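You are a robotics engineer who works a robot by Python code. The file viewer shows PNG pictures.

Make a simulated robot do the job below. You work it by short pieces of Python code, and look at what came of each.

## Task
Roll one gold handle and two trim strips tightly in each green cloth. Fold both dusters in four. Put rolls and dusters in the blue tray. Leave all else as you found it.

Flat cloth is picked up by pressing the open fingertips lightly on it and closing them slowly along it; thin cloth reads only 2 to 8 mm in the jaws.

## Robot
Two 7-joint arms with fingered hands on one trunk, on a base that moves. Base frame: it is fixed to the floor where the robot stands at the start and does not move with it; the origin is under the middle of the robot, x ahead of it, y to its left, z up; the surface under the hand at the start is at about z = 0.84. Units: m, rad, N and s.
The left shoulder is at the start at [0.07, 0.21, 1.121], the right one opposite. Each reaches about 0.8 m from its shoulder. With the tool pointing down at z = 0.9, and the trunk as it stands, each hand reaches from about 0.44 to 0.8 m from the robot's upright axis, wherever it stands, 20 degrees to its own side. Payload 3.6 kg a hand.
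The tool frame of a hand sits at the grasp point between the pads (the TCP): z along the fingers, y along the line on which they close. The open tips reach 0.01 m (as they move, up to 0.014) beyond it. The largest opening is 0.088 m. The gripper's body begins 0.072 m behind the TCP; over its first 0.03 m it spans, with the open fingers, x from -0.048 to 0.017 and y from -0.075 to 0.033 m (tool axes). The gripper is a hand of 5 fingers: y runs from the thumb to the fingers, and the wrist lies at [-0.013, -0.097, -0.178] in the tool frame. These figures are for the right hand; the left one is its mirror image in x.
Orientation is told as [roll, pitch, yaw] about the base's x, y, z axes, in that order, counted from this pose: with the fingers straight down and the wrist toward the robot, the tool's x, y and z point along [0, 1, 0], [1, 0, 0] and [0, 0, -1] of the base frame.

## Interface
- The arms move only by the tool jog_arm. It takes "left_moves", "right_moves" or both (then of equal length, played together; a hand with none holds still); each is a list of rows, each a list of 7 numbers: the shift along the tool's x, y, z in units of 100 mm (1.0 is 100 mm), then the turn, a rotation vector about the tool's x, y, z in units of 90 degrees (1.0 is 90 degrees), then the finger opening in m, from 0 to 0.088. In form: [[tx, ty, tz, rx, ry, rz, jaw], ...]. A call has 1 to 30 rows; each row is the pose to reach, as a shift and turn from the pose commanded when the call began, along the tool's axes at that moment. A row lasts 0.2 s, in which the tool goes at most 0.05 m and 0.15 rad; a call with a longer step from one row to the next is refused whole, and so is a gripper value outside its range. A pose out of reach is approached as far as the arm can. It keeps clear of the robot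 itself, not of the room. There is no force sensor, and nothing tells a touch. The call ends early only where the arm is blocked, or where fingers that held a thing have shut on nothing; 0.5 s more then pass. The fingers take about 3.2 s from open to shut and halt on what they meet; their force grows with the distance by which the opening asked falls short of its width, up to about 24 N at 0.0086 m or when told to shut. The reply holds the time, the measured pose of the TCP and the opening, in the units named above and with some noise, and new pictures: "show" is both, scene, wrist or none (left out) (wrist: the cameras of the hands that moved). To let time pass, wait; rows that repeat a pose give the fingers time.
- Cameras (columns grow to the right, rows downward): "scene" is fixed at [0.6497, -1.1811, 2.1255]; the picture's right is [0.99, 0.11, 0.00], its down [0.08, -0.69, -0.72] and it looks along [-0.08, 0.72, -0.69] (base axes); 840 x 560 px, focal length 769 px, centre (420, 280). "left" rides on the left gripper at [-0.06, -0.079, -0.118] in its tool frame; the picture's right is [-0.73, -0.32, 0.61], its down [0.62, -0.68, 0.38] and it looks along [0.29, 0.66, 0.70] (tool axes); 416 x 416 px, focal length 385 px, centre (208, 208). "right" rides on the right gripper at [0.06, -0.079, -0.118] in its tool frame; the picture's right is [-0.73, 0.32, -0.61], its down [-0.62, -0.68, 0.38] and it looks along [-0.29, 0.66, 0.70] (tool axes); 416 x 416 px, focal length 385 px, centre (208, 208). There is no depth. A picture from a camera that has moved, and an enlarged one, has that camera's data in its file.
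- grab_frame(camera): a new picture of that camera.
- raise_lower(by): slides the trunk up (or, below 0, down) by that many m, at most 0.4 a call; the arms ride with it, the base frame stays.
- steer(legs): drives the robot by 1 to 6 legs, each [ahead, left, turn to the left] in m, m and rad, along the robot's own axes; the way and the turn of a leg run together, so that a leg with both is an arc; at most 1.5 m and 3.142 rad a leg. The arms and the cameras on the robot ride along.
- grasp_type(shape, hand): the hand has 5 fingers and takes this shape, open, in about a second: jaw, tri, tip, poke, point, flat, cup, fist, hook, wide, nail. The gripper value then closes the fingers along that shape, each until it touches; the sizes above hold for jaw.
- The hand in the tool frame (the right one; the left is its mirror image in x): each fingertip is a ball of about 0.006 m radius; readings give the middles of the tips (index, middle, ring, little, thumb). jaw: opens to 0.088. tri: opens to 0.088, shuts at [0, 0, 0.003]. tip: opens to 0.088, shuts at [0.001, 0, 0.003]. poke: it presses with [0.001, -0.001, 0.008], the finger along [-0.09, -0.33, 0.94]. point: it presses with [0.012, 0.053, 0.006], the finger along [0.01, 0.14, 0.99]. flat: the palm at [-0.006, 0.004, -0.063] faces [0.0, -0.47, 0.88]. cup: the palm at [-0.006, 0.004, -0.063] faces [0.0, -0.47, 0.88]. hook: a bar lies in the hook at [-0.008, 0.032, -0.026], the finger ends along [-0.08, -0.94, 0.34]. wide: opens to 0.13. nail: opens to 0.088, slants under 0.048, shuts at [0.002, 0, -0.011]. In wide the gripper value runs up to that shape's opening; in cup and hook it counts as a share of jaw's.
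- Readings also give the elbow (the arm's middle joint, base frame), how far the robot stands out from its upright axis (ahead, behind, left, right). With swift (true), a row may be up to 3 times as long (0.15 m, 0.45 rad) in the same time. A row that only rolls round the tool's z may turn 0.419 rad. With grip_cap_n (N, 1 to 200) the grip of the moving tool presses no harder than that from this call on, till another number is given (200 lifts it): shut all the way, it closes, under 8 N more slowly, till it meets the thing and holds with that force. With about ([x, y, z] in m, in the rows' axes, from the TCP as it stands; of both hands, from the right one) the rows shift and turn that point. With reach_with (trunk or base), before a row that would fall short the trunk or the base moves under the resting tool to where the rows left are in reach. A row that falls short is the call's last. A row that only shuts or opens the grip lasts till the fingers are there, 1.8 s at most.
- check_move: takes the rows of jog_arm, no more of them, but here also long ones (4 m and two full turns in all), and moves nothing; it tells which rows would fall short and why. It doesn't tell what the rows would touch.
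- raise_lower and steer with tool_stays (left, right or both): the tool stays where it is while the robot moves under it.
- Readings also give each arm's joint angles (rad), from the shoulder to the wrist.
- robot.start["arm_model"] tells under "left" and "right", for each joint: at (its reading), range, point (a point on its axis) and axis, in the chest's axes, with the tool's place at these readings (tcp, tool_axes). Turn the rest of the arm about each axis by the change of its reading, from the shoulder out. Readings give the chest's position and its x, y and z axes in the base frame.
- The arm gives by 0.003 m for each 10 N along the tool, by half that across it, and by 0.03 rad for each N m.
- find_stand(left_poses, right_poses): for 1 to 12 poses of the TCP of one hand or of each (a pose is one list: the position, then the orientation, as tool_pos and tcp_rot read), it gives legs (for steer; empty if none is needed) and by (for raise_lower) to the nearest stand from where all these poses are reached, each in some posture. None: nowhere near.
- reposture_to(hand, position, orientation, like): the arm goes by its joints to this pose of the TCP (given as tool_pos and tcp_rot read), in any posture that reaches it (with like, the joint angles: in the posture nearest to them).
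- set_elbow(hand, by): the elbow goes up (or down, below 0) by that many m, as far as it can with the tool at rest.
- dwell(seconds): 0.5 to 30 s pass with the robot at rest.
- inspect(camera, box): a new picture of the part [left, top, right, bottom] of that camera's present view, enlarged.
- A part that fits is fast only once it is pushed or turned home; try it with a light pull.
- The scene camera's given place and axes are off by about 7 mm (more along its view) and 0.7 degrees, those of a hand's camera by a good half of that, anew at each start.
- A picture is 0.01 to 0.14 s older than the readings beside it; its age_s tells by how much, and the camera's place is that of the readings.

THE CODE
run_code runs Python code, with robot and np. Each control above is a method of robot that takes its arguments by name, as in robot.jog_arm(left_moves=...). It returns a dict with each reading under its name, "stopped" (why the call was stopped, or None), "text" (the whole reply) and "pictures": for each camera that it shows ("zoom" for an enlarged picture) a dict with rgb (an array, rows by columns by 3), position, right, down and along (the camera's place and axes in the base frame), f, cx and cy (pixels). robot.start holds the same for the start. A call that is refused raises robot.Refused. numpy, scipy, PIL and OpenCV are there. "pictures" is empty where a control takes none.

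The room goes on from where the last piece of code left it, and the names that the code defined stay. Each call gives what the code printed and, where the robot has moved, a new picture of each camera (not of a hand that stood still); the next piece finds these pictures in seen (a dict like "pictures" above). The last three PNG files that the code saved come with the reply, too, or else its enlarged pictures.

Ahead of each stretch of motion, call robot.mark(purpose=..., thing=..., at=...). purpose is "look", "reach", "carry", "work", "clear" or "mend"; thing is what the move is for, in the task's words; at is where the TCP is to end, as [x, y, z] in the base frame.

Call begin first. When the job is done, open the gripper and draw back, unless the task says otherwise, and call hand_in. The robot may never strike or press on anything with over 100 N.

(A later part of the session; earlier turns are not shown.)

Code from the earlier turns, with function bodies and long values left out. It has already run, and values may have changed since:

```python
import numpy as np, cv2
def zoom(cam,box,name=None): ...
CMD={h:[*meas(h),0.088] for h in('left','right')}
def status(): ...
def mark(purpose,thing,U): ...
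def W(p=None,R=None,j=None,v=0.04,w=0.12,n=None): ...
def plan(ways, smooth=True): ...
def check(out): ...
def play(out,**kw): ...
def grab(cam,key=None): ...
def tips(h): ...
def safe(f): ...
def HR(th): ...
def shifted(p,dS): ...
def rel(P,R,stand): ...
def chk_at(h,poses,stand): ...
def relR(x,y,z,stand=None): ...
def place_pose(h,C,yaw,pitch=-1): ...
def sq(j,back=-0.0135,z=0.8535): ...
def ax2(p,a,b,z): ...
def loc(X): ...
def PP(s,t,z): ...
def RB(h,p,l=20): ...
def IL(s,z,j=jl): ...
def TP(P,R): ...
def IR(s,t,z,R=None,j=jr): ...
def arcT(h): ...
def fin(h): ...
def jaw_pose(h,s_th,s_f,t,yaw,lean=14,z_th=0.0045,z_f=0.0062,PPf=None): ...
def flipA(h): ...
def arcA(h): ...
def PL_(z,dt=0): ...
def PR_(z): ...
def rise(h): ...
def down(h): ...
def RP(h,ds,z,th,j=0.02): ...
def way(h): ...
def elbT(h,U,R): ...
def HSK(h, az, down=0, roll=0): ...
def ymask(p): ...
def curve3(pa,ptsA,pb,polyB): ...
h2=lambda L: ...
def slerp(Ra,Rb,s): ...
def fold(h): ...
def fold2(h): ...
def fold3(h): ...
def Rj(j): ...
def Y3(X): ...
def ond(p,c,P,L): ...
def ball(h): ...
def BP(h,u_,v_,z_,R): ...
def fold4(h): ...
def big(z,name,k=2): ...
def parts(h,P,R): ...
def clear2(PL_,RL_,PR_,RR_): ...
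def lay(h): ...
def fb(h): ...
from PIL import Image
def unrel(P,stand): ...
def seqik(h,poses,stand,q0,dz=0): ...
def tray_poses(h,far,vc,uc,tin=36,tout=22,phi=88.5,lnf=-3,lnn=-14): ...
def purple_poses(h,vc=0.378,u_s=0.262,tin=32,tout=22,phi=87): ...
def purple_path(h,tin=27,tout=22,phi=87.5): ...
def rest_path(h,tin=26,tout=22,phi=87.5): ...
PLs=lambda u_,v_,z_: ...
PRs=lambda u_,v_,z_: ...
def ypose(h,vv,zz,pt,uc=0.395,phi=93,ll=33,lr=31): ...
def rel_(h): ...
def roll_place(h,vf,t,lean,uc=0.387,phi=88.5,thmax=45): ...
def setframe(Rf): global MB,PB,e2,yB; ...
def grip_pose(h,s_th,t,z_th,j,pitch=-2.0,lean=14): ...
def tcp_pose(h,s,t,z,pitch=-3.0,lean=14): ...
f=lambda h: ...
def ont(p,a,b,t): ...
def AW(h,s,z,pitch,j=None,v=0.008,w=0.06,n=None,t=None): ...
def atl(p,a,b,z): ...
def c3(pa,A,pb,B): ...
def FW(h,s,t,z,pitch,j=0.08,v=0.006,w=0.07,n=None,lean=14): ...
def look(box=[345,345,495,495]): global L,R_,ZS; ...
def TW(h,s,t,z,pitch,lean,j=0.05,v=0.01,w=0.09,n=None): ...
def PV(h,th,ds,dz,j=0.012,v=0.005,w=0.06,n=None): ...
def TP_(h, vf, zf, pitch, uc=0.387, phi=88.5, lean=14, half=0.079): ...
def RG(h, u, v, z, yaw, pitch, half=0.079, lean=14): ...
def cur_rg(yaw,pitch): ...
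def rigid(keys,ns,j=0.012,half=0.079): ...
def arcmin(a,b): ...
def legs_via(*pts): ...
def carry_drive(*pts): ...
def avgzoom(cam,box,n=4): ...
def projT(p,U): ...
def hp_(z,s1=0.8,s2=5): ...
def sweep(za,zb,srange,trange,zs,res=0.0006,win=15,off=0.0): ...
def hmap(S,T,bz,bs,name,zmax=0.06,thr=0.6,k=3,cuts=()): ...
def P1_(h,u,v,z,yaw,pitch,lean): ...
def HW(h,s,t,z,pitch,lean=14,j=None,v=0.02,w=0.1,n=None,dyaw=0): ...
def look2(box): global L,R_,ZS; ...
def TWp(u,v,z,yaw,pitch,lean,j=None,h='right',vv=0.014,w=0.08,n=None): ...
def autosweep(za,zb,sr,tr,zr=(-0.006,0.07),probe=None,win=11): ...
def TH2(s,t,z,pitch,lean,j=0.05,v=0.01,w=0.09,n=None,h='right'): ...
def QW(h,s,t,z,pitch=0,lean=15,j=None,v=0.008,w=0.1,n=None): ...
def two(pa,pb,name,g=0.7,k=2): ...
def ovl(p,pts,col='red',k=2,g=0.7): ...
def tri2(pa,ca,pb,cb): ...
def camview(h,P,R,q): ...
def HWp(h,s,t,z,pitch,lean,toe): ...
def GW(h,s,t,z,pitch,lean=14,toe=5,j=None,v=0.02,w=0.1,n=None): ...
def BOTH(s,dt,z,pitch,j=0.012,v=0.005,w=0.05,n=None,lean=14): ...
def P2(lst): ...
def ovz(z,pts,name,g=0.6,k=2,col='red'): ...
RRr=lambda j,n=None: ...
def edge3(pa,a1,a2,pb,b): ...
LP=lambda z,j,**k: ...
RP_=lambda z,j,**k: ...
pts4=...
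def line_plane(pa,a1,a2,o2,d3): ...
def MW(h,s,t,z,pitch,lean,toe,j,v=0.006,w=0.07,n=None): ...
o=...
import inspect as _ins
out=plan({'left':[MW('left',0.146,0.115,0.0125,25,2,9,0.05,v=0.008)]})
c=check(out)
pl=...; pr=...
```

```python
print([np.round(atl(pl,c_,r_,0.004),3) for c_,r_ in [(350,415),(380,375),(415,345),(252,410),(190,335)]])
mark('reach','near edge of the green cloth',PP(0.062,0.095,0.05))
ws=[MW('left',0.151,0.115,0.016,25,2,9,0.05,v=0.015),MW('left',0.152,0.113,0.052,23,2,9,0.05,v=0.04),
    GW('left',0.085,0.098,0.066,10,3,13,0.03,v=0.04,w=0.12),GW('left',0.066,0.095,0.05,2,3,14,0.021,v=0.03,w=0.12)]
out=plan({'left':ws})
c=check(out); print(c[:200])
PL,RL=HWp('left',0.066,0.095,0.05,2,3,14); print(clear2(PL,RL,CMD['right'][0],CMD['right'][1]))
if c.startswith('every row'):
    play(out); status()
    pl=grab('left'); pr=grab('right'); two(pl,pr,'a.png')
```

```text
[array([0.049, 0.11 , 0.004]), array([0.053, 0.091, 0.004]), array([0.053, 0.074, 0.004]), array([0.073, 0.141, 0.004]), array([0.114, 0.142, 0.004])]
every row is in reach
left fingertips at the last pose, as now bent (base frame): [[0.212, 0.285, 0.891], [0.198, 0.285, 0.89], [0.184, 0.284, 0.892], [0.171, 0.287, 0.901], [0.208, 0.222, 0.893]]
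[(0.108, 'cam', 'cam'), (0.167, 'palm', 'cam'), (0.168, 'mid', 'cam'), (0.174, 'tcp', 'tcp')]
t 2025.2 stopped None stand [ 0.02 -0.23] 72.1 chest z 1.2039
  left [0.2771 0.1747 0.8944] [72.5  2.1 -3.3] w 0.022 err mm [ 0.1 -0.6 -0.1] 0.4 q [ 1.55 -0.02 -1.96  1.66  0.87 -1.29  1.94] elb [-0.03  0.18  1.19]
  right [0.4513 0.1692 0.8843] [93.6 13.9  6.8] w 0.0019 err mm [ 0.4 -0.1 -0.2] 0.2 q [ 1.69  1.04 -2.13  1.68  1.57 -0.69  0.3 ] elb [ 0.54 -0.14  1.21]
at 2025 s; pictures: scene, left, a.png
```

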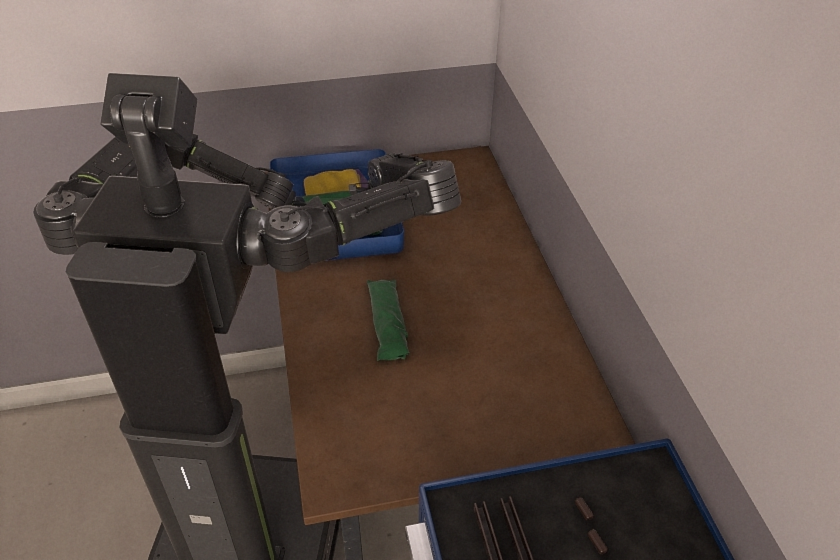

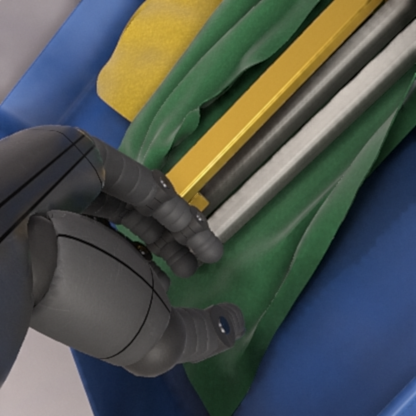

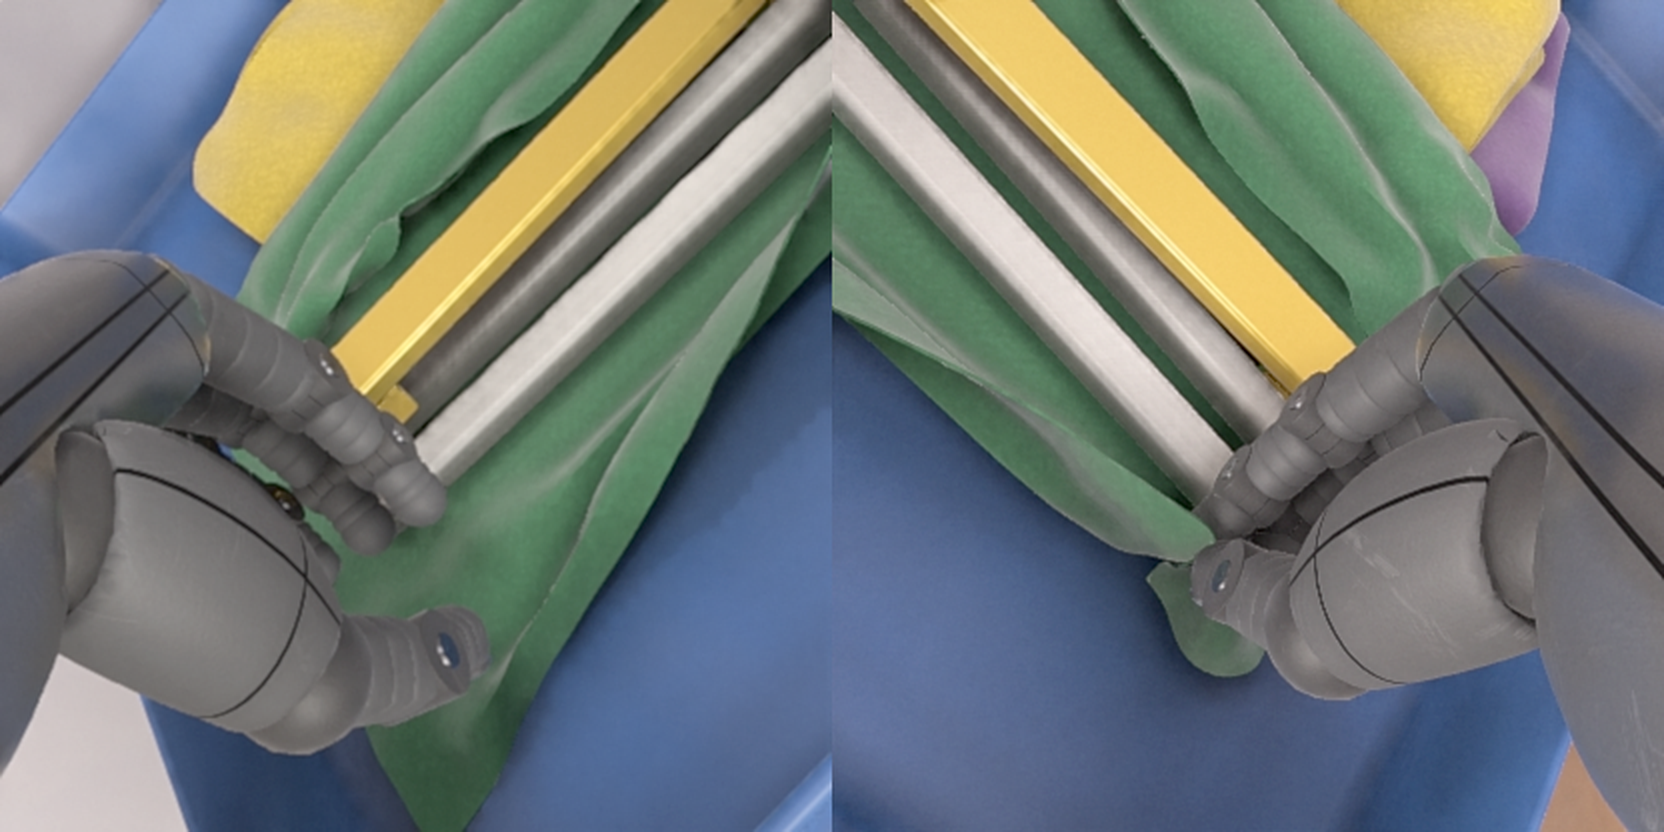

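```python
z1=zoom('left',[180,150,416,416],'z1.png')
z2=zoom('left',[140,120,280,260],'z2.png')
for c_,r_ in [(235,413),(262,350),(300,290),(330,240),(360,190),(415,128),(240,350),(275,300),(305,235),(350,165),(400,108),(208,410),(185,365)]:
    print((c_,r_),np.round(atl(pl,c_,r_,0.003),3),np.round(atl(pl,c_,r_,0.010),3))
```

```text
(235, 413) [0.041 0.134 0.003] [0.038 0.131 0.01 ]
(262, 350) [0.052 0.107 0.003] [0.048 0.105 0.01 ]
(300, 290) [0.058 0.075 0.003] [0.054 0.075 0.01 ]
(330, 240) [0.063 0.049 0.003] [0.06 0.05 0.01]
(360, 190) [0.069 0.022 0.003] [0.066 0.024 0.01 ]
(415, 128) [ 0.07  -0.015  0.003] [ 0.066 -0.012  0.01 ]
(240, 350) [0.059 0.115 0.003] [0.056 0.113 0.01 ]
(275, 300) [0.063 0.087 0.003] [0.06  0.086 0.01 ]
(305, 235) [0.075 0.055 0.003] [0.071 0.055 0.01 ]
(350, 165) [0.082 0.015 0.003] [0.078 0.016 0.01 ]
(400, 108) [ 0.083 -0.021  0.003] [ 0.079 -0.018  0.01 ]
(208, 410) [0.051 0.145 0.003] [0.048 0.141 0.01 ]
(185, 365) [0.076 0.143 0.003] [0.072 0.14  0.01 ]
at 2028 s; pictures: z1.png, z2.png
```

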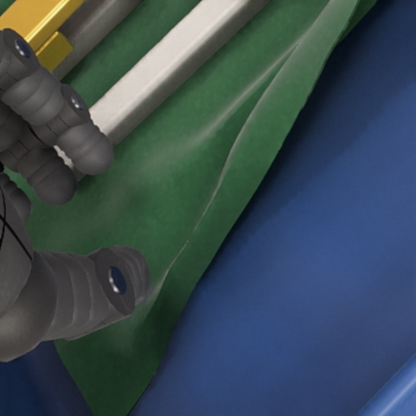

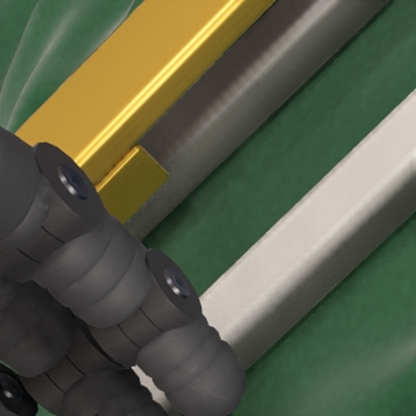

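```python
k=140/416
for nm,(a,b),z in [('rear strip rear bottom',(330,290),0.002),('rear strip top front',(300,195),0.012),('front strip rear bottom',(300,118),0.002),('foot rear corner',(168,175),0.016),('handle top rear',(200,70),0.034),('handle top front',(100,45),0.034)]:
    print(nm,np.round(atl(pl,140+a*k,120+b*k,z),4))
print(loc(LP(0.008,0.021)['p']) if isinstance(LP(0.008,0.021),dict) else LP(0.008,0.021))
out=plan({'left':[GW('left',0.059,0.095,0.02,-2,3,14,0.021,v=0.03),GW('left',0.058,0.095,0.008,-2,3,14,0.021,v=0.008)]})
c=check(out); print(c[:300])
```

```text
rear strip rear bottom [0.1068 0.0662 0.002 ]
rear strip top front [0.1188 0.0567 0.012 ]
front strip rear bottom [0.1412 0.0447 0.002 ]
foot rear corner [0.1447 0.0706 0.016 ]
handle top rear [0.1371 0.0517 0.034 ]
handle top front [0.1646 0.0601 0.034 ]
[0.0825 0.098  0.008 ]
every row is in reach
left fingertips at the last pose, as now bent (base frame): [[0.214, 0.264, 0.85], [0.2, 0.263, 0.85], [0.186, 0.263, 0.852], [0.172, 0.264, 0.862], [0.21, 0.229, 0.85]]
at 2028 s; pictures: scene
```

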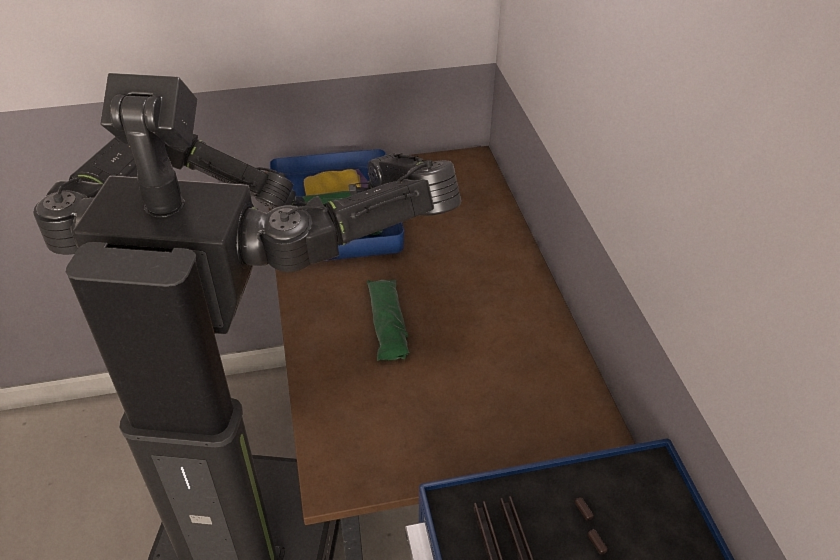

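```python
mark('reach','near edge of the green cloth',PP(0.058,0.095,0.008))
play(out); status()
print(np.round([loc(x) for x in tips('left')],4))
pl=grab('left'); pr=grab('right'); two(pl,pr,'a.png')
```

```text
t 2028.9 stopped None stand [ 0.02 -0.23] 72.1 chest z 1.2032
  left [0.2763 0.1674 0.8544] [72.5 -1.9 -2.8] w 0.0229 err mm [-0.2  0.   1.9] 0.3 q [ 1.39 -0.03 -1.96  1.63  0.66 -1.36  1.96] elb [-0.03  0.17  1.14]
  right [0.4512 0.1689 0.8846] [93.6 13.9  6.8] w 0.0019 err mm [ 0.3 -0.5  0.1] 0.2 q [ 1.69  1.04 -2.13  1.68  1.57 -0.69  0.3 ] elb [ 0.54 -0.14  1.21]
[[0.0733 0.0864 0.0071]
 [0.0758 0.1    0.0066]
 [0.0803 0.1131 0.0095]
 [0.0855 0.126  0.0198]
 [0.042  0.0997 0.0072]]
at 2029 s; pictures: scene, left, a.png
```

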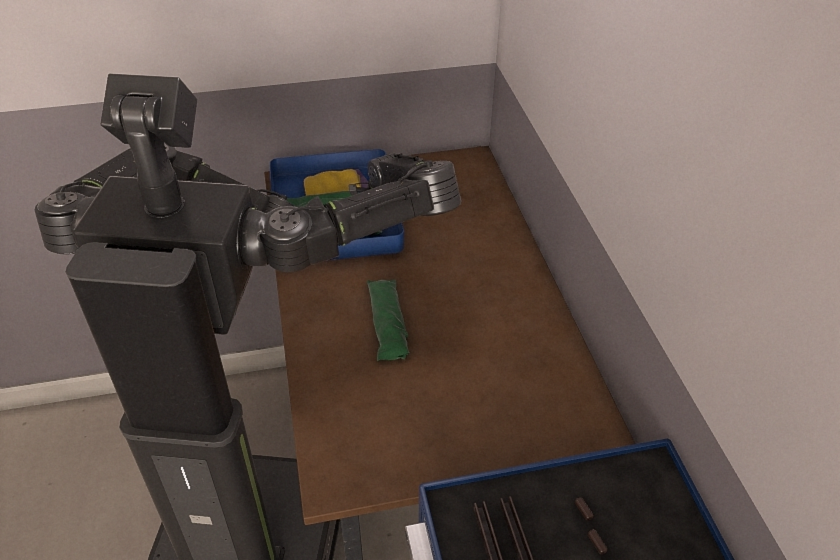

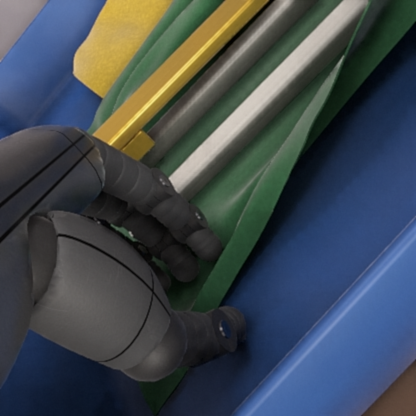

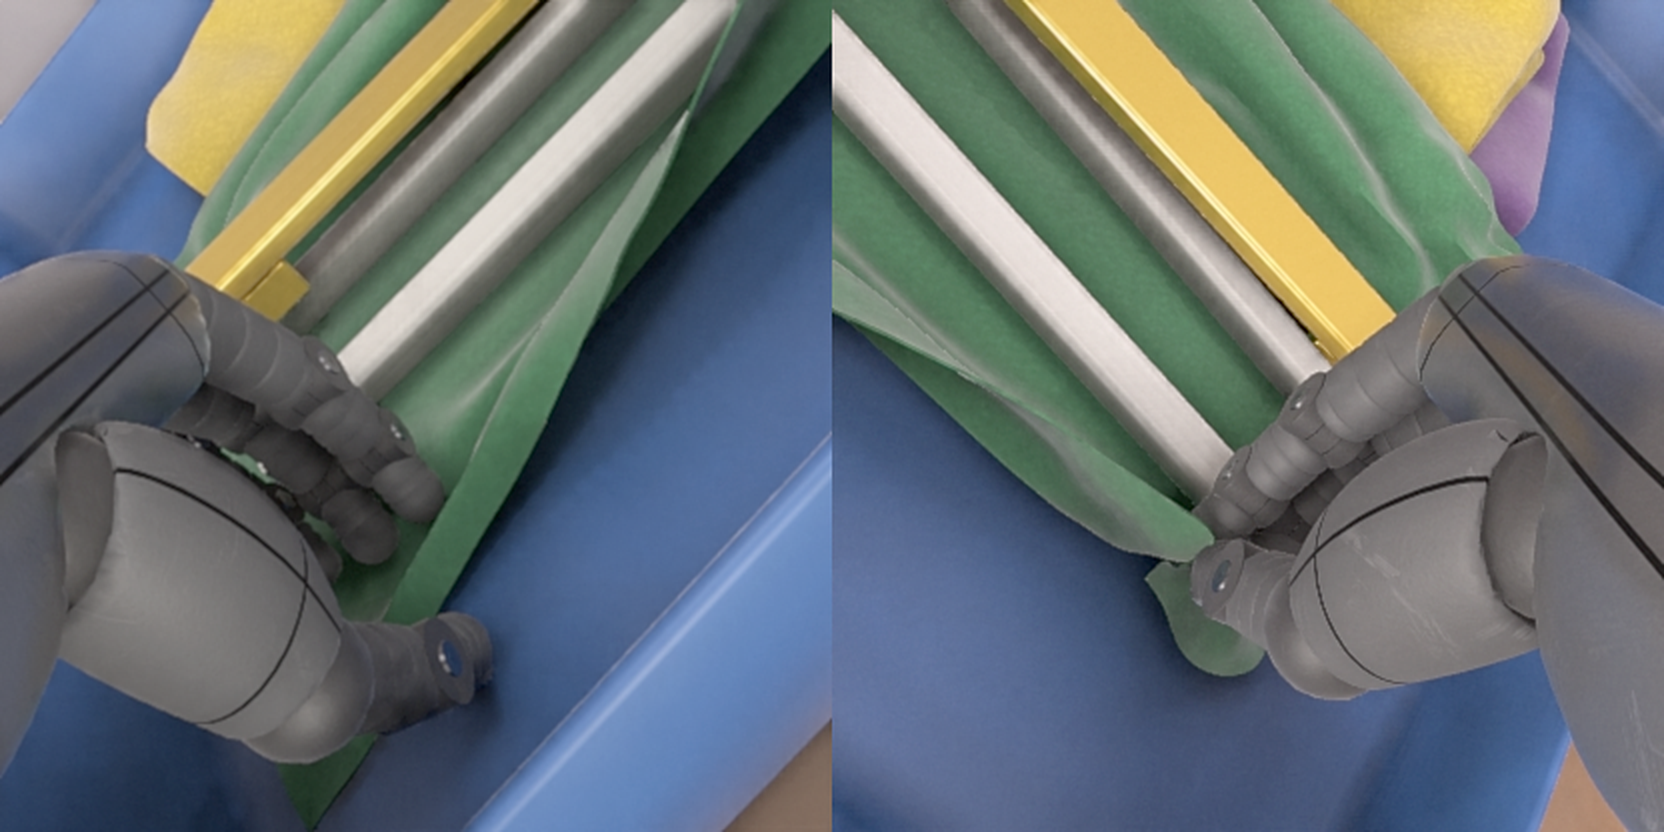

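```python
out=plan({'left':[GW('left',0.058,0.095,0.008,-2,3,14,0.0,n=8),GW('left',0.058,0.095,0.008,-2,3,14,0.0,n=2)]})
c=check(out); print(c[:100])
play(out,grip_cap_n=16); status()
out=plan({'left':[GW('left',0.061,0.095,0.014,0,3,14,0.0,v=0.006),GW('left',0.072,0.096,0.038,8,5,12,0.0,v=0.015)]})
c=check(out); print(c[:100])
mark('work','green cloth: fold its near edge over the bars',PP(0.072,0.096,0.038))
play(out); status()
pl=grab('left'); pr=grab('right'); two(pl,pr,'a.png')
```

```text
every row is in reach
left fingertips at the last pose, as now bent (base frame): [[0.214, 0.264, 0.
t 2031.2 stopped None stand [ 0.02 -0.23] 72.1 chest z 1.2031
  left [0.2764 0.1673 0.8536] [72.5 -1.8 -2.8] w 0.0053 err mm [-0.1 -0.1  1.1] 0.4 q [ 1.39 -0.03 -1.96  1.63  0.66 -1.36  1.97] elb [-0.03  0.17  1.14]
  right [0.4511 0.1691 0.8845] [93.6 13.9  6.8] w 0.0019 err mm [ 0.2 -0.2 -0. ] 0.2 q [ 1.69  1.04 -2.13  1.68  1.57 -0.69  0.3 ] elb [ 0.54 -0.14  1.21]
every row is in reach
left fingertips at the last pose, as now bent (base frame): [[0.209, 0.268, 0.
t 2032.6 stopped None stand [ 0.02 -0.23] 72.1 chest z 1.2045
  left [0.2762 0.1809 0.8821] [74.4  8.  -5.2] w 0.0053 err mm [-0.1 -0.5 -0.4] 0.4 q [ 1.48  0.02 -1.89  1.59  0.92 -1.26  1.86] elb [-0.04  0.18  1.17]
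  right [0.4512 0.1693 0.8843] [93.6 13.9  6.8] w 0.0019 err mm [ 0.3 -0.1 -0.2] 0.2 q [ 1.69  1.04 -2.13  1.68  1.57 -0.69  0.3 ] elb [ 0.54 -0.14  1.21]
at 2033 s; pictures: scene, left, a.png
```

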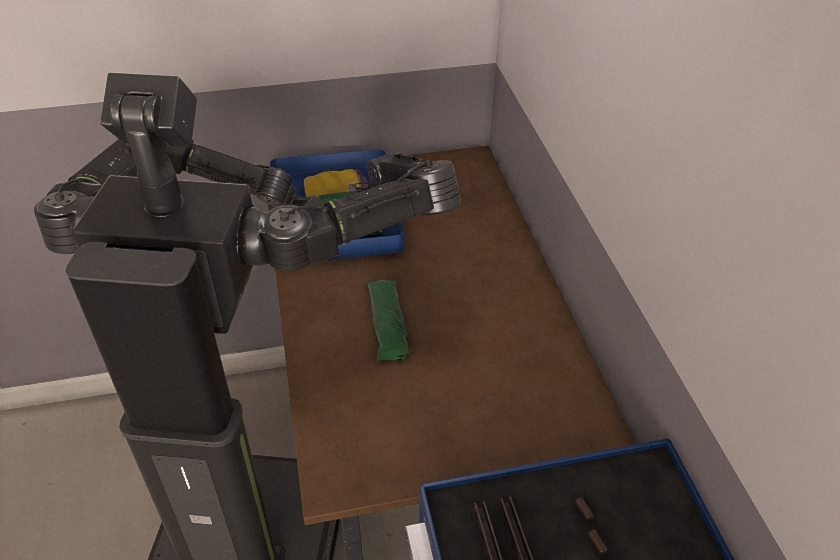

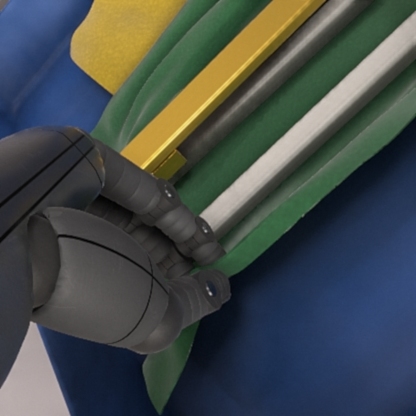

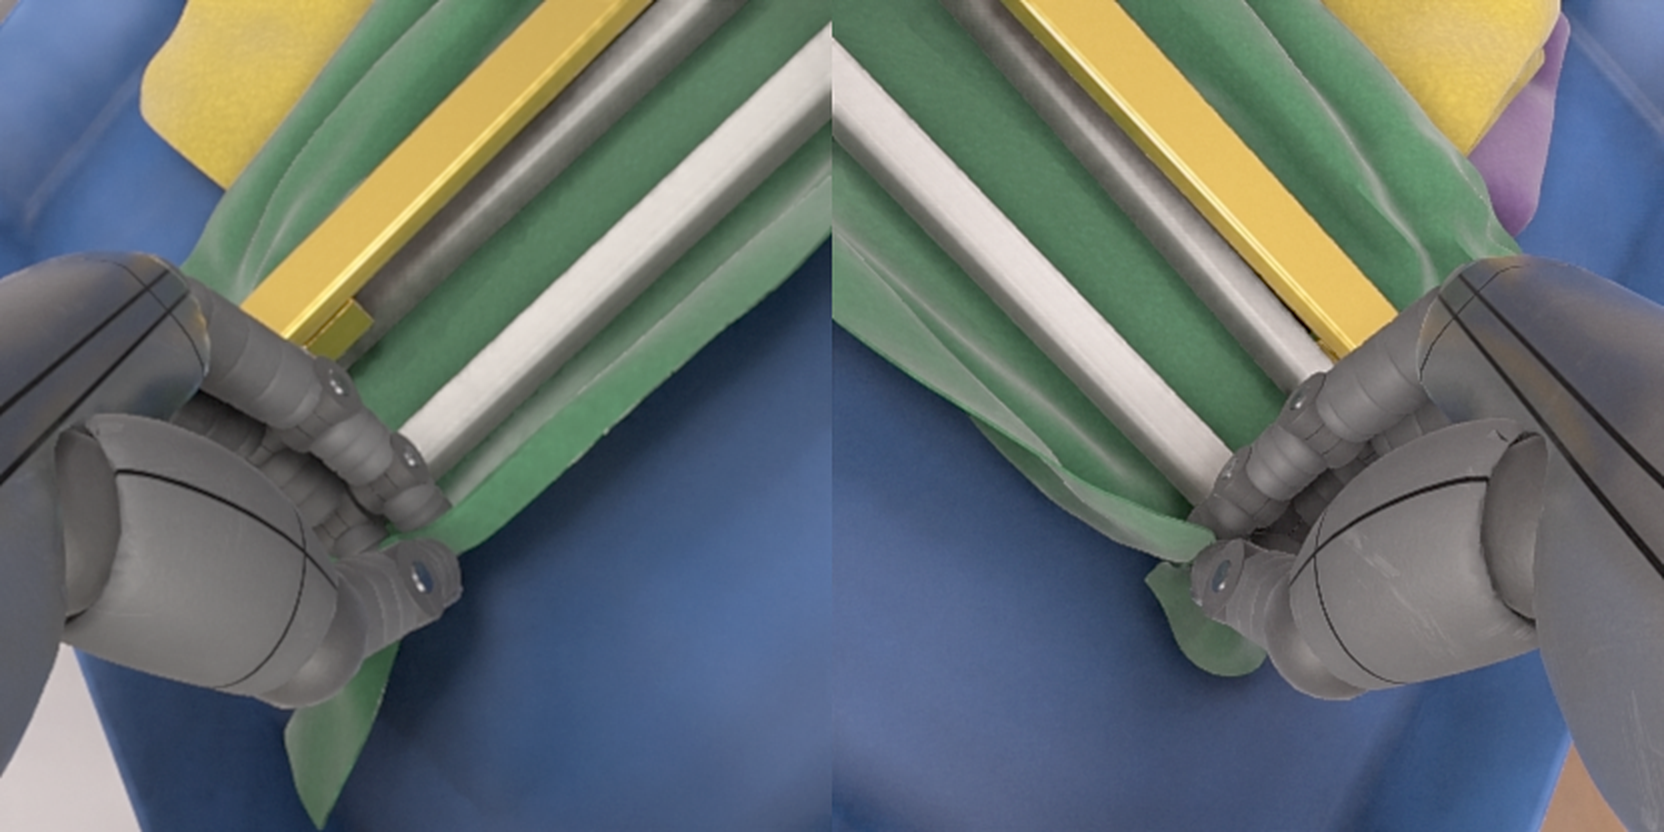

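```python
print('LEFT cam')
for nm,(a,b),z in [('rs rear bottom',(440,485),0.002),('rs rear bottom',(830,130),0.002),('rs top front',(400,432),0.012),('rs top front',(830,25),0.012),('fs rear bottom',(355,360),0.002),('fs rear bottom',(745,5),0.002),('h top rear',(290,335),0.032),('h top front',(243,303),0.032),('h top rear',(628,2),0.028),('h top front',(548,2),0.028)]:
    print(nm,np.round(atl(pl,a/2,b/2,z),4))
print('RIGHT cam')
for nm,(a,b),z in [('rs rear bottom',(1195,510),0.002),('rs rear bottom',(834,135),0.002),('rs top front',(1232,455),0.012),('rs top front',(834,40),0.012),('fs rear bottom',(1290,395),0.002),('fs rear bottom',(940,3),0.002),('h top rear',(1352,352),0.023),('h top front',(1396,316),0.023),('h top rear',(1022,2),0.027),('h top front',(1090,2),0.027)]:
    print(nm,np.round(atl(pr,(a-832)/2,b/2,z),4))
```

```text
LEFT cam
rs rear bottom [0.1019 0.0877 0.002 ]
rs rear bottom [ 0.0918 -0.0347  0.002 ]
rs top front [0.1151 0.0848 0.012 ]
rs top front [ 0.1049 -0.0509  0.012 ]
fs rear bottom [0.1522 0.0823 0.002 ]
fs rear bottom [ 0.1352 -0.0558  0.002 ]
h top rear [0.147  0.0862 0.032 ]
h top front [0.1694 0.0905 0.032 ]
h top rear [ 0.1413 -0.0289  0.028 ]
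h top front [ 0.1628 -0.0213  0.028 ]
RIGHT cam
rs rear bottom [ 0.0884 -0.0755  0.002 ]
rs rear bottom [0.0993 0.0464 0.002 ]
rs top front [ 0.1017 -0.0726  0.012 ]
rs top front [0.1123 0.0588 0.012 ]
fs rear bottom [ 0.1326 -0.0774  0.002 ]
fs rear bottom [0.1475 0.0596 0.002 ]
h top rear [ 0.1419 -0.0794  0.023 ]
h top front [ 0.1614 -0.0836  0.023 ]
h top rear [0.1459 0.0363 0.027 ]
h top front [0.1609 0.0277 0.027 ]
at 2033 s; pictures: none, as the robot has not moved
```

```python
mark('work','green cloth: fold its near edge over the bars',PP(0.15,0.01,0.047))
lst=[(GW('left',0.098,0.096,0.050,15,7,9,0.0,v=0.02),GW('right',0.088,-0.079,0.047,17,7,7,0.0,v=0.02)),
     (GW('left',0.128,0.094,0.052,23,7,7,0.0,v=0.02),GW('right',0.114,-0.080,0.046,23,7,6,0.0,v=0.02)),
     (GW('left',0.158,0.092,0.050,29,7,5,0.0,v=0.015),GW('right',0.141,-0.081,0.042,29,7,5,0.0,v=0.015))]
out=P2(lst); c=check(out); print(c[:100])
for (a,b) in lst: print(clear2(a['p'],a['R'],b['p'],b['R'])[0])
if c.startswith('every row'):
    play(out); status()
    pl=grab('left'); pr=grab('right'); two(pl,pr,'a.png')
```

```text
every row is in reach
left fingertips at the last pose, as now bent (base frame): [[0.19, 0.351, 0.8
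(0.097, 'cam', 'cam')
(0.091, 'cam', 'cam')
(0.087, 'cam', 'cam')
t 2034.5 stopped None stand [ 0.02 -0.23] 72.1 chest z 1.2045
  left [0.2858 0.2673 0.8943] [81.7 29.1 -7. ] w 0.0053 err mm [ 0.5  0.3 -0.2] 0.1 q [ 1.4  -0.05 -1.67  0.94  1.38 -1.25  1.27] elb [-0.02  0.17  1.15]
  right [0.4576 0.2404 0.886 ] [91.6 29.   7. ] w 0.0019 err mm [ 0.7  0.3 -0.5] 0.1 q [ 1.57  0.66 -2.01  1.09  1.89 -1.04  0.06] elb [ 0.48 -0.04  1.19]
at 2034 s; pictures: scene, right, left, a.png
```

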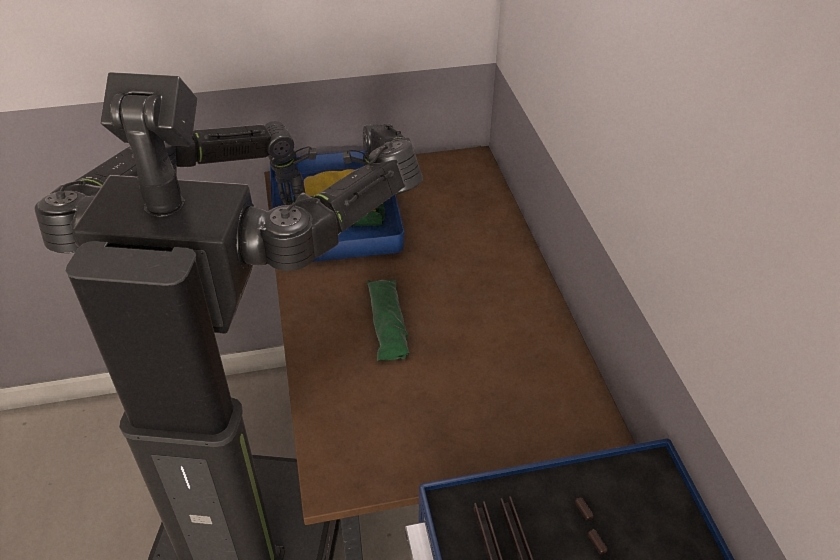

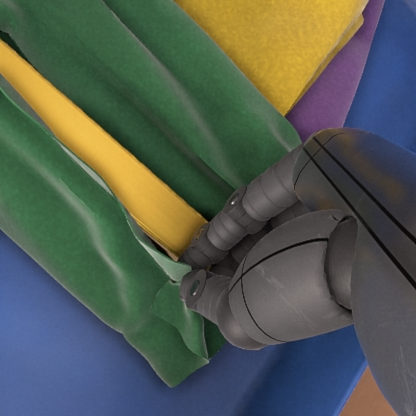

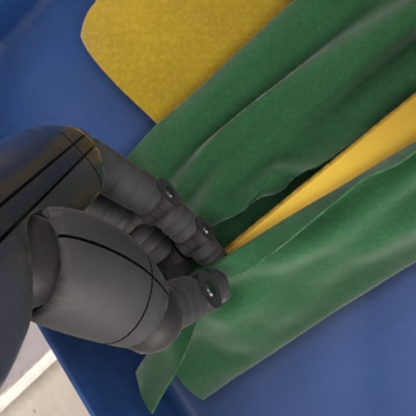

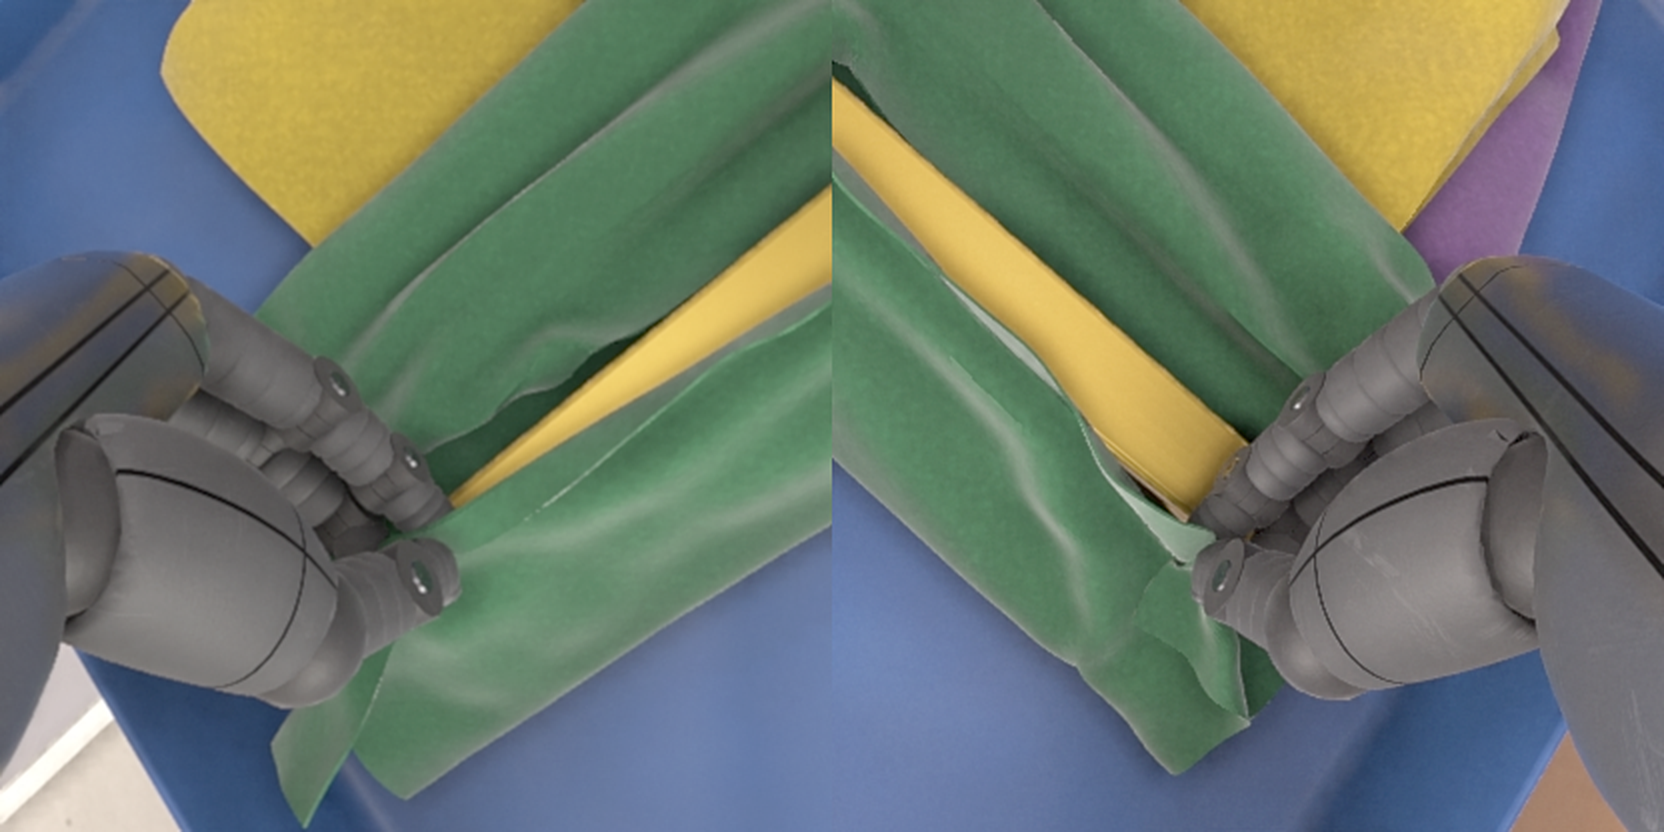

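```python
def ms(lstL,lstR):
    for nm,(a,b),z in lstL: print('L',nm,np.round(atl(pl,a/2,b/2,z),4))
    for nm,(a,b),z in lstR: print('R',nm,np.round(atl(pr,(a-832)/2,b/2,z),4))
ms([('hinge',(408,797),0.006),('hinge',(600,668),0.006),('hinge',(830,525),0.006),('h front',(480,475),0.031),('h front',(828,188),0.028),('outer edge',(500,405),0.02),('outer edge',(650,325),0.02),('ridge',(400,295),0.025),('ridge',(640,110),0.025),('fold',(315,245),0.012),('fold',(580,3),0.012)],
   [('hinge',(1175,772),0.006),('hinge',(1080,665),0.006),('hinge',(834,462),0.006),('h front',(1245,440),0.023),('h front',(836,80),0.028),('ridge',(1200,190),0.025),('ridge',(1310,370),0.02),('fold',(1405,235),0.012),('fold',(1185,3),0.012)])
```

```text
L hinge [0.1202 0.1413 0.006 ]
L hinge [0.118  0.0831 0.006 ]
L hinge [0.1137 0.0234 0.006 ]
L h front [0.1671 0.073  0.031 ]
L h front [ 0.1677 -0.017   0.028 ]
L outer edge [0.1782 0.0612 0.02  ]
L outer edge [0.1704 0.0248 0.02  ]
L ridge [0.2126 0.0625 0.025 ]
L ridge [ 0.2073 -0.0034  0.025 ]
L fold [0.2442 0.0729 0.012 ]
L fold [ 0.2429 -0.0146  0.012 ]
R hinge [ 0.0988 -0.1127  0.006 ]
R hinge [ 0.1051 -0.079   0.006 ]
R hinge [ 0.1083 -0.0097  0.006 ]
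R h front [ 0.1663 -0.0733  0.023 ]
R h front [0.1664 0.0347 0.028 ]
R ridge [ 0.2025 -0.0297  0.025 ]
R ridge [ 0.1901 -0.0759  0.02  ]
R fold [ 0.2384 -0.0756  0.012 ]
R fold [0.2418 0.0031 0.012 ]
at 2034 s; pictures: none, as the robot has not moved
```

```python
mark('work','green cloth: fold its near edge over the bars',PP(0.175,0.01,0.041))
lst=[(GW('left',0.180,0.091,0.045,33,7,4,0.0,v=0.012),GW('right',0.171,-0.081,0.037,33,7,4,0.0,v=0.012))]
out=P2(lst); c=check(out); print(c[:100])
for (a,b) in lst: print(clear2(a['p'],a['R'],b['p'],b['R'])[0])
if c.startswith('every row'):
    play(out); status()
    pl=grab('left'); pr=grab('right'); two(pl,pr,'a.png')
```

```text
every row is in reach
left fingertips at the last pose, as now bent (base frame): [[0.185, 0.372, 0.
(0.083, 'cam', 'cam')
t 2035.7 stopped None stand [ 0.02 -0.23] 72.1 chest z 1.2045
  left [0.2884 0.2893 0.8894] [82.5 32.8 -7.2] w 0.0047 err mm [ 0.9  0.4 -0.1] 0.3 q [ 1.37 -0.16 -1.62  0.63  1.45 -1.27  1.07] elb [0.01 0.15 1.14]
  right [0.46   0.2707 0.8817] [90.3 33.   6.6] w 0.0019 err mm [1.3 0.7 0.2] 0.4 q [ 1.49  0.45 -1.96  0.7   1.96 -1.18 -0.08] elb [0.43 0.01 1.17]
at 2036 s; pictures: scene, right, left, a.png
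```

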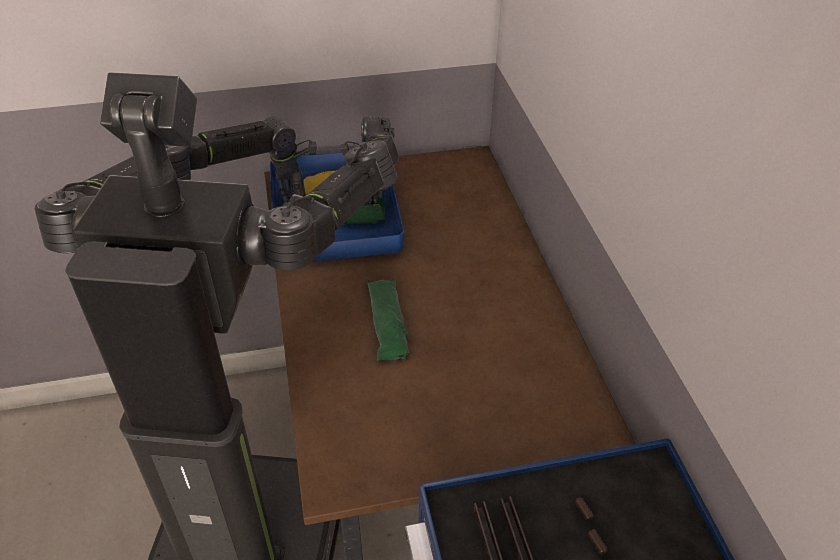

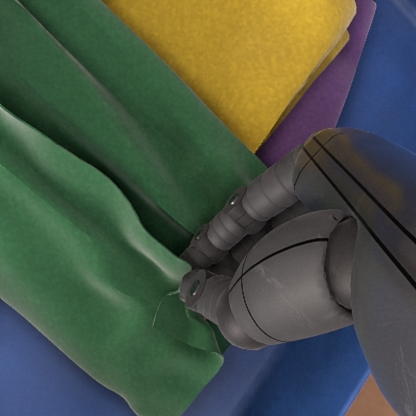

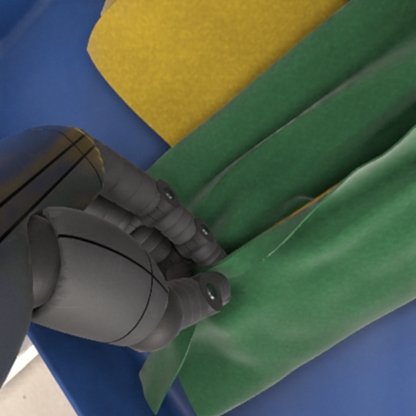

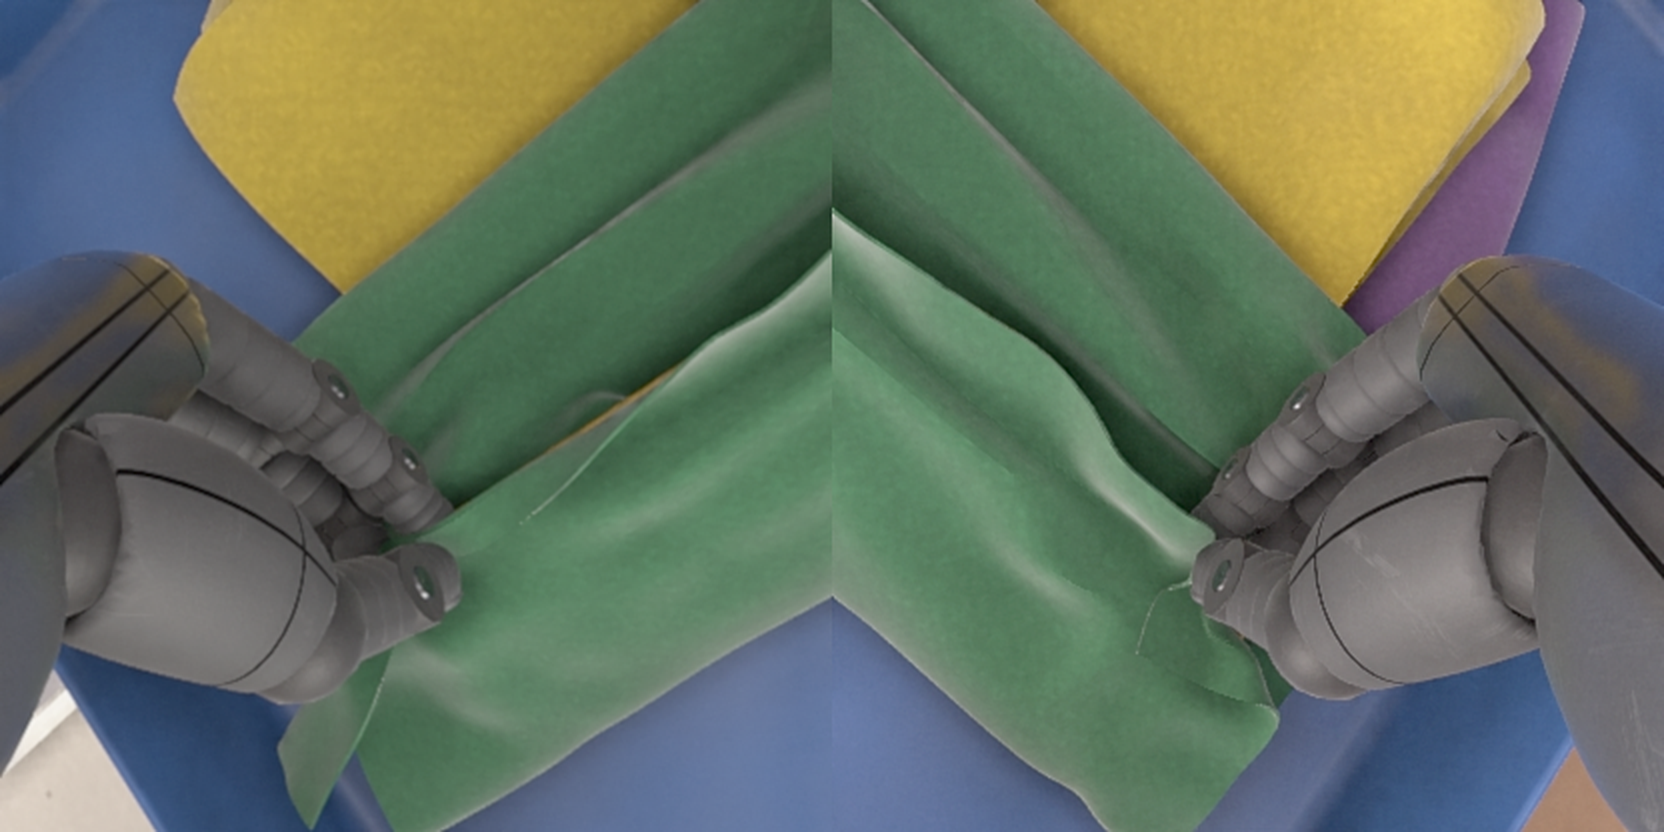

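```python
ms([('hinge',(445,829),0.006),('hinge',(600,735),0.006),('hinge',(830,598),0.006),('h front',(540,457),0.031),('h front',(670,373),0.029),('ridge',(420,365),0.025),('ridge',(500,295),0.025),('ridge',(700,160),0.025),('fold',(340,295),0.012),('fold',(697,3),0.012)],
   [('hinge',(1105,829),0.006),('hinge',(1030,760),0.006),('hinge',(834,598),0.006),('ridge',(1150,412),0.02),('ridge',(1210,465),0.02),('ridge2',(1000,140),0.025),('ridge2',(1130,270),0.02),('fold',(1340,305),0.012),('fold',(1035,3),0.012)])
zs=zoom('scene',[300,170,410,252],'z1.png')
```

```text
L hinge [0.1284 0.1351 0.006 ]
L hinge [0.1261 0.0904 0.006 ]
L hinge [0.1227 0.0316 0.006 ]
L h front [0.1833 0.0588 0.031 ]
L h front [0.1806 0.0285 0.029 ]
L ridge [0.2156 0.0674 0.025 ]
L ridge [0.216  0.0443 0.025 ]
L ridge [ 0.2106 -0.0034  0.025 ]
L fold [0.2451 0.0742 0.012 ]
L fold [ 0.2406 -0.0285  0.012 ]
R hinge [ 0.1082 -0.107   0.006 ]
R hinge [ 0.1115 -0.0832  0.006 ]
R hinge [ 0.1164 -0.0285  0.006 ]
R ridge [ 0.1868 -0.0538  0.02  ]
R ridge [ 0.1861 -0.0712  0.02  ]
R ridge2 [0.2092 0.0034 0.025 ]
R ridge2 [ 0.2075 -0.0316  0.02  ]
R fold [ 0.2364 -0.0739  0.012 ]
R fold [0.2405 0.0203 0.012 ]
at 2038 s; pictures: z1.png
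```

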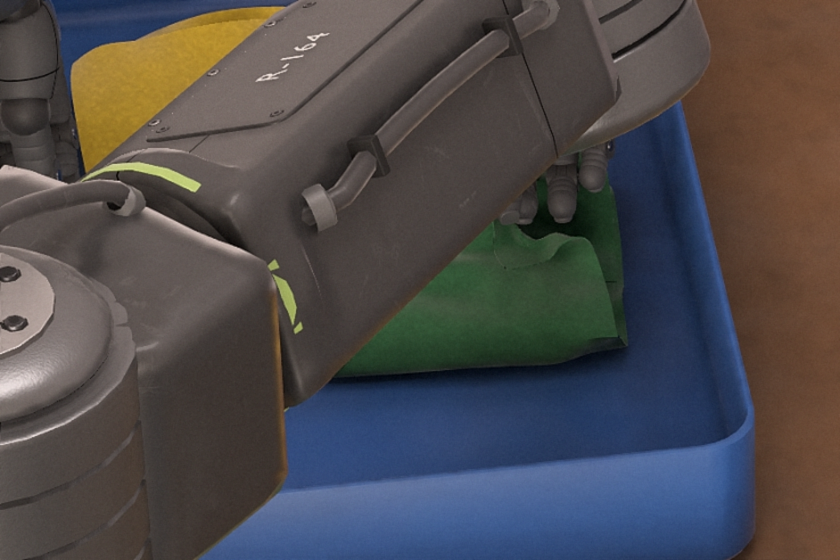

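```python
mark('clear','green cloth: let go of the inner flap',PP(0.18,0.01,0.11))
lst=[(GW('left',0.181,0.091,0.045,33,7,4,0.016,n=4),GW('right',0.172,-0.081,0.0375,33,7,4,0.016,n=4)),
     (GW('left',0.190,0.091,0.068,30,7,4,0.022,v=0.02),GW('right',0.183,-0.081,0.062,30,7,4,0.022,v=0.02)),
     (GW('left',0.180,0.088,0.11,24,10,5,0.024,v=0.04),GW('right',0.180,-0.076,0.11,24,10,5,0.024,v=0.04))]
out=P2(lst); c=check(out); print(c[:100])
for (a,b) in lst: print(clear2(a['p'],a['R'],b['p'],b['R'])[0])
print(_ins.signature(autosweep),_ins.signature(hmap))
if c.startswith('every row') and clear2(lst[-1][0]['p'],lst[-1][0]['R'],lst[-1][1]['p'],lst[-1][1]['R'])[0][0]>0.077:
    play(out); status()
    pl=grab('left'); pr=grab('right'); two(pl,pr,'a.png')
```

```text
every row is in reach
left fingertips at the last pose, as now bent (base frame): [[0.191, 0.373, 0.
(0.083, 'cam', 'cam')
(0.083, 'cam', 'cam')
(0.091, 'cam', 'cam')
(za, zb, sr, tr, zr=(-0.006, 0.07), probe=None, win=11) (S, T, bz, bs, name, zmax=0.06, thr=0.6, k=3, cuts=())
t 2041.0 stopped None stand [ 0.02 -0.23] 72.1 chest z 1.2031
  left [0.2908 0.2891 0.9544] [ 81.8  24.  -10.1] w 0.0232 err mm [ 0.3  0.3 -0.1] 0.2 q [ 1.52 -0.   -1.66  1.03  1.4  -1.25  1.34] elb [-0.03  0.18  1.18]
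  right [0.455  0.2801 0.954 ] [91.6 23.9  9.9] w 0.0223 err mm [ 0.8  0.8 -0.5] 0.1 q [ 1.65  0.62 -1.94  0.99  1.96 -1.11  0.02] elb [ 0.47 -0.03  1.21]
at 2041 s; pictures: scene, right, left, a.png
```

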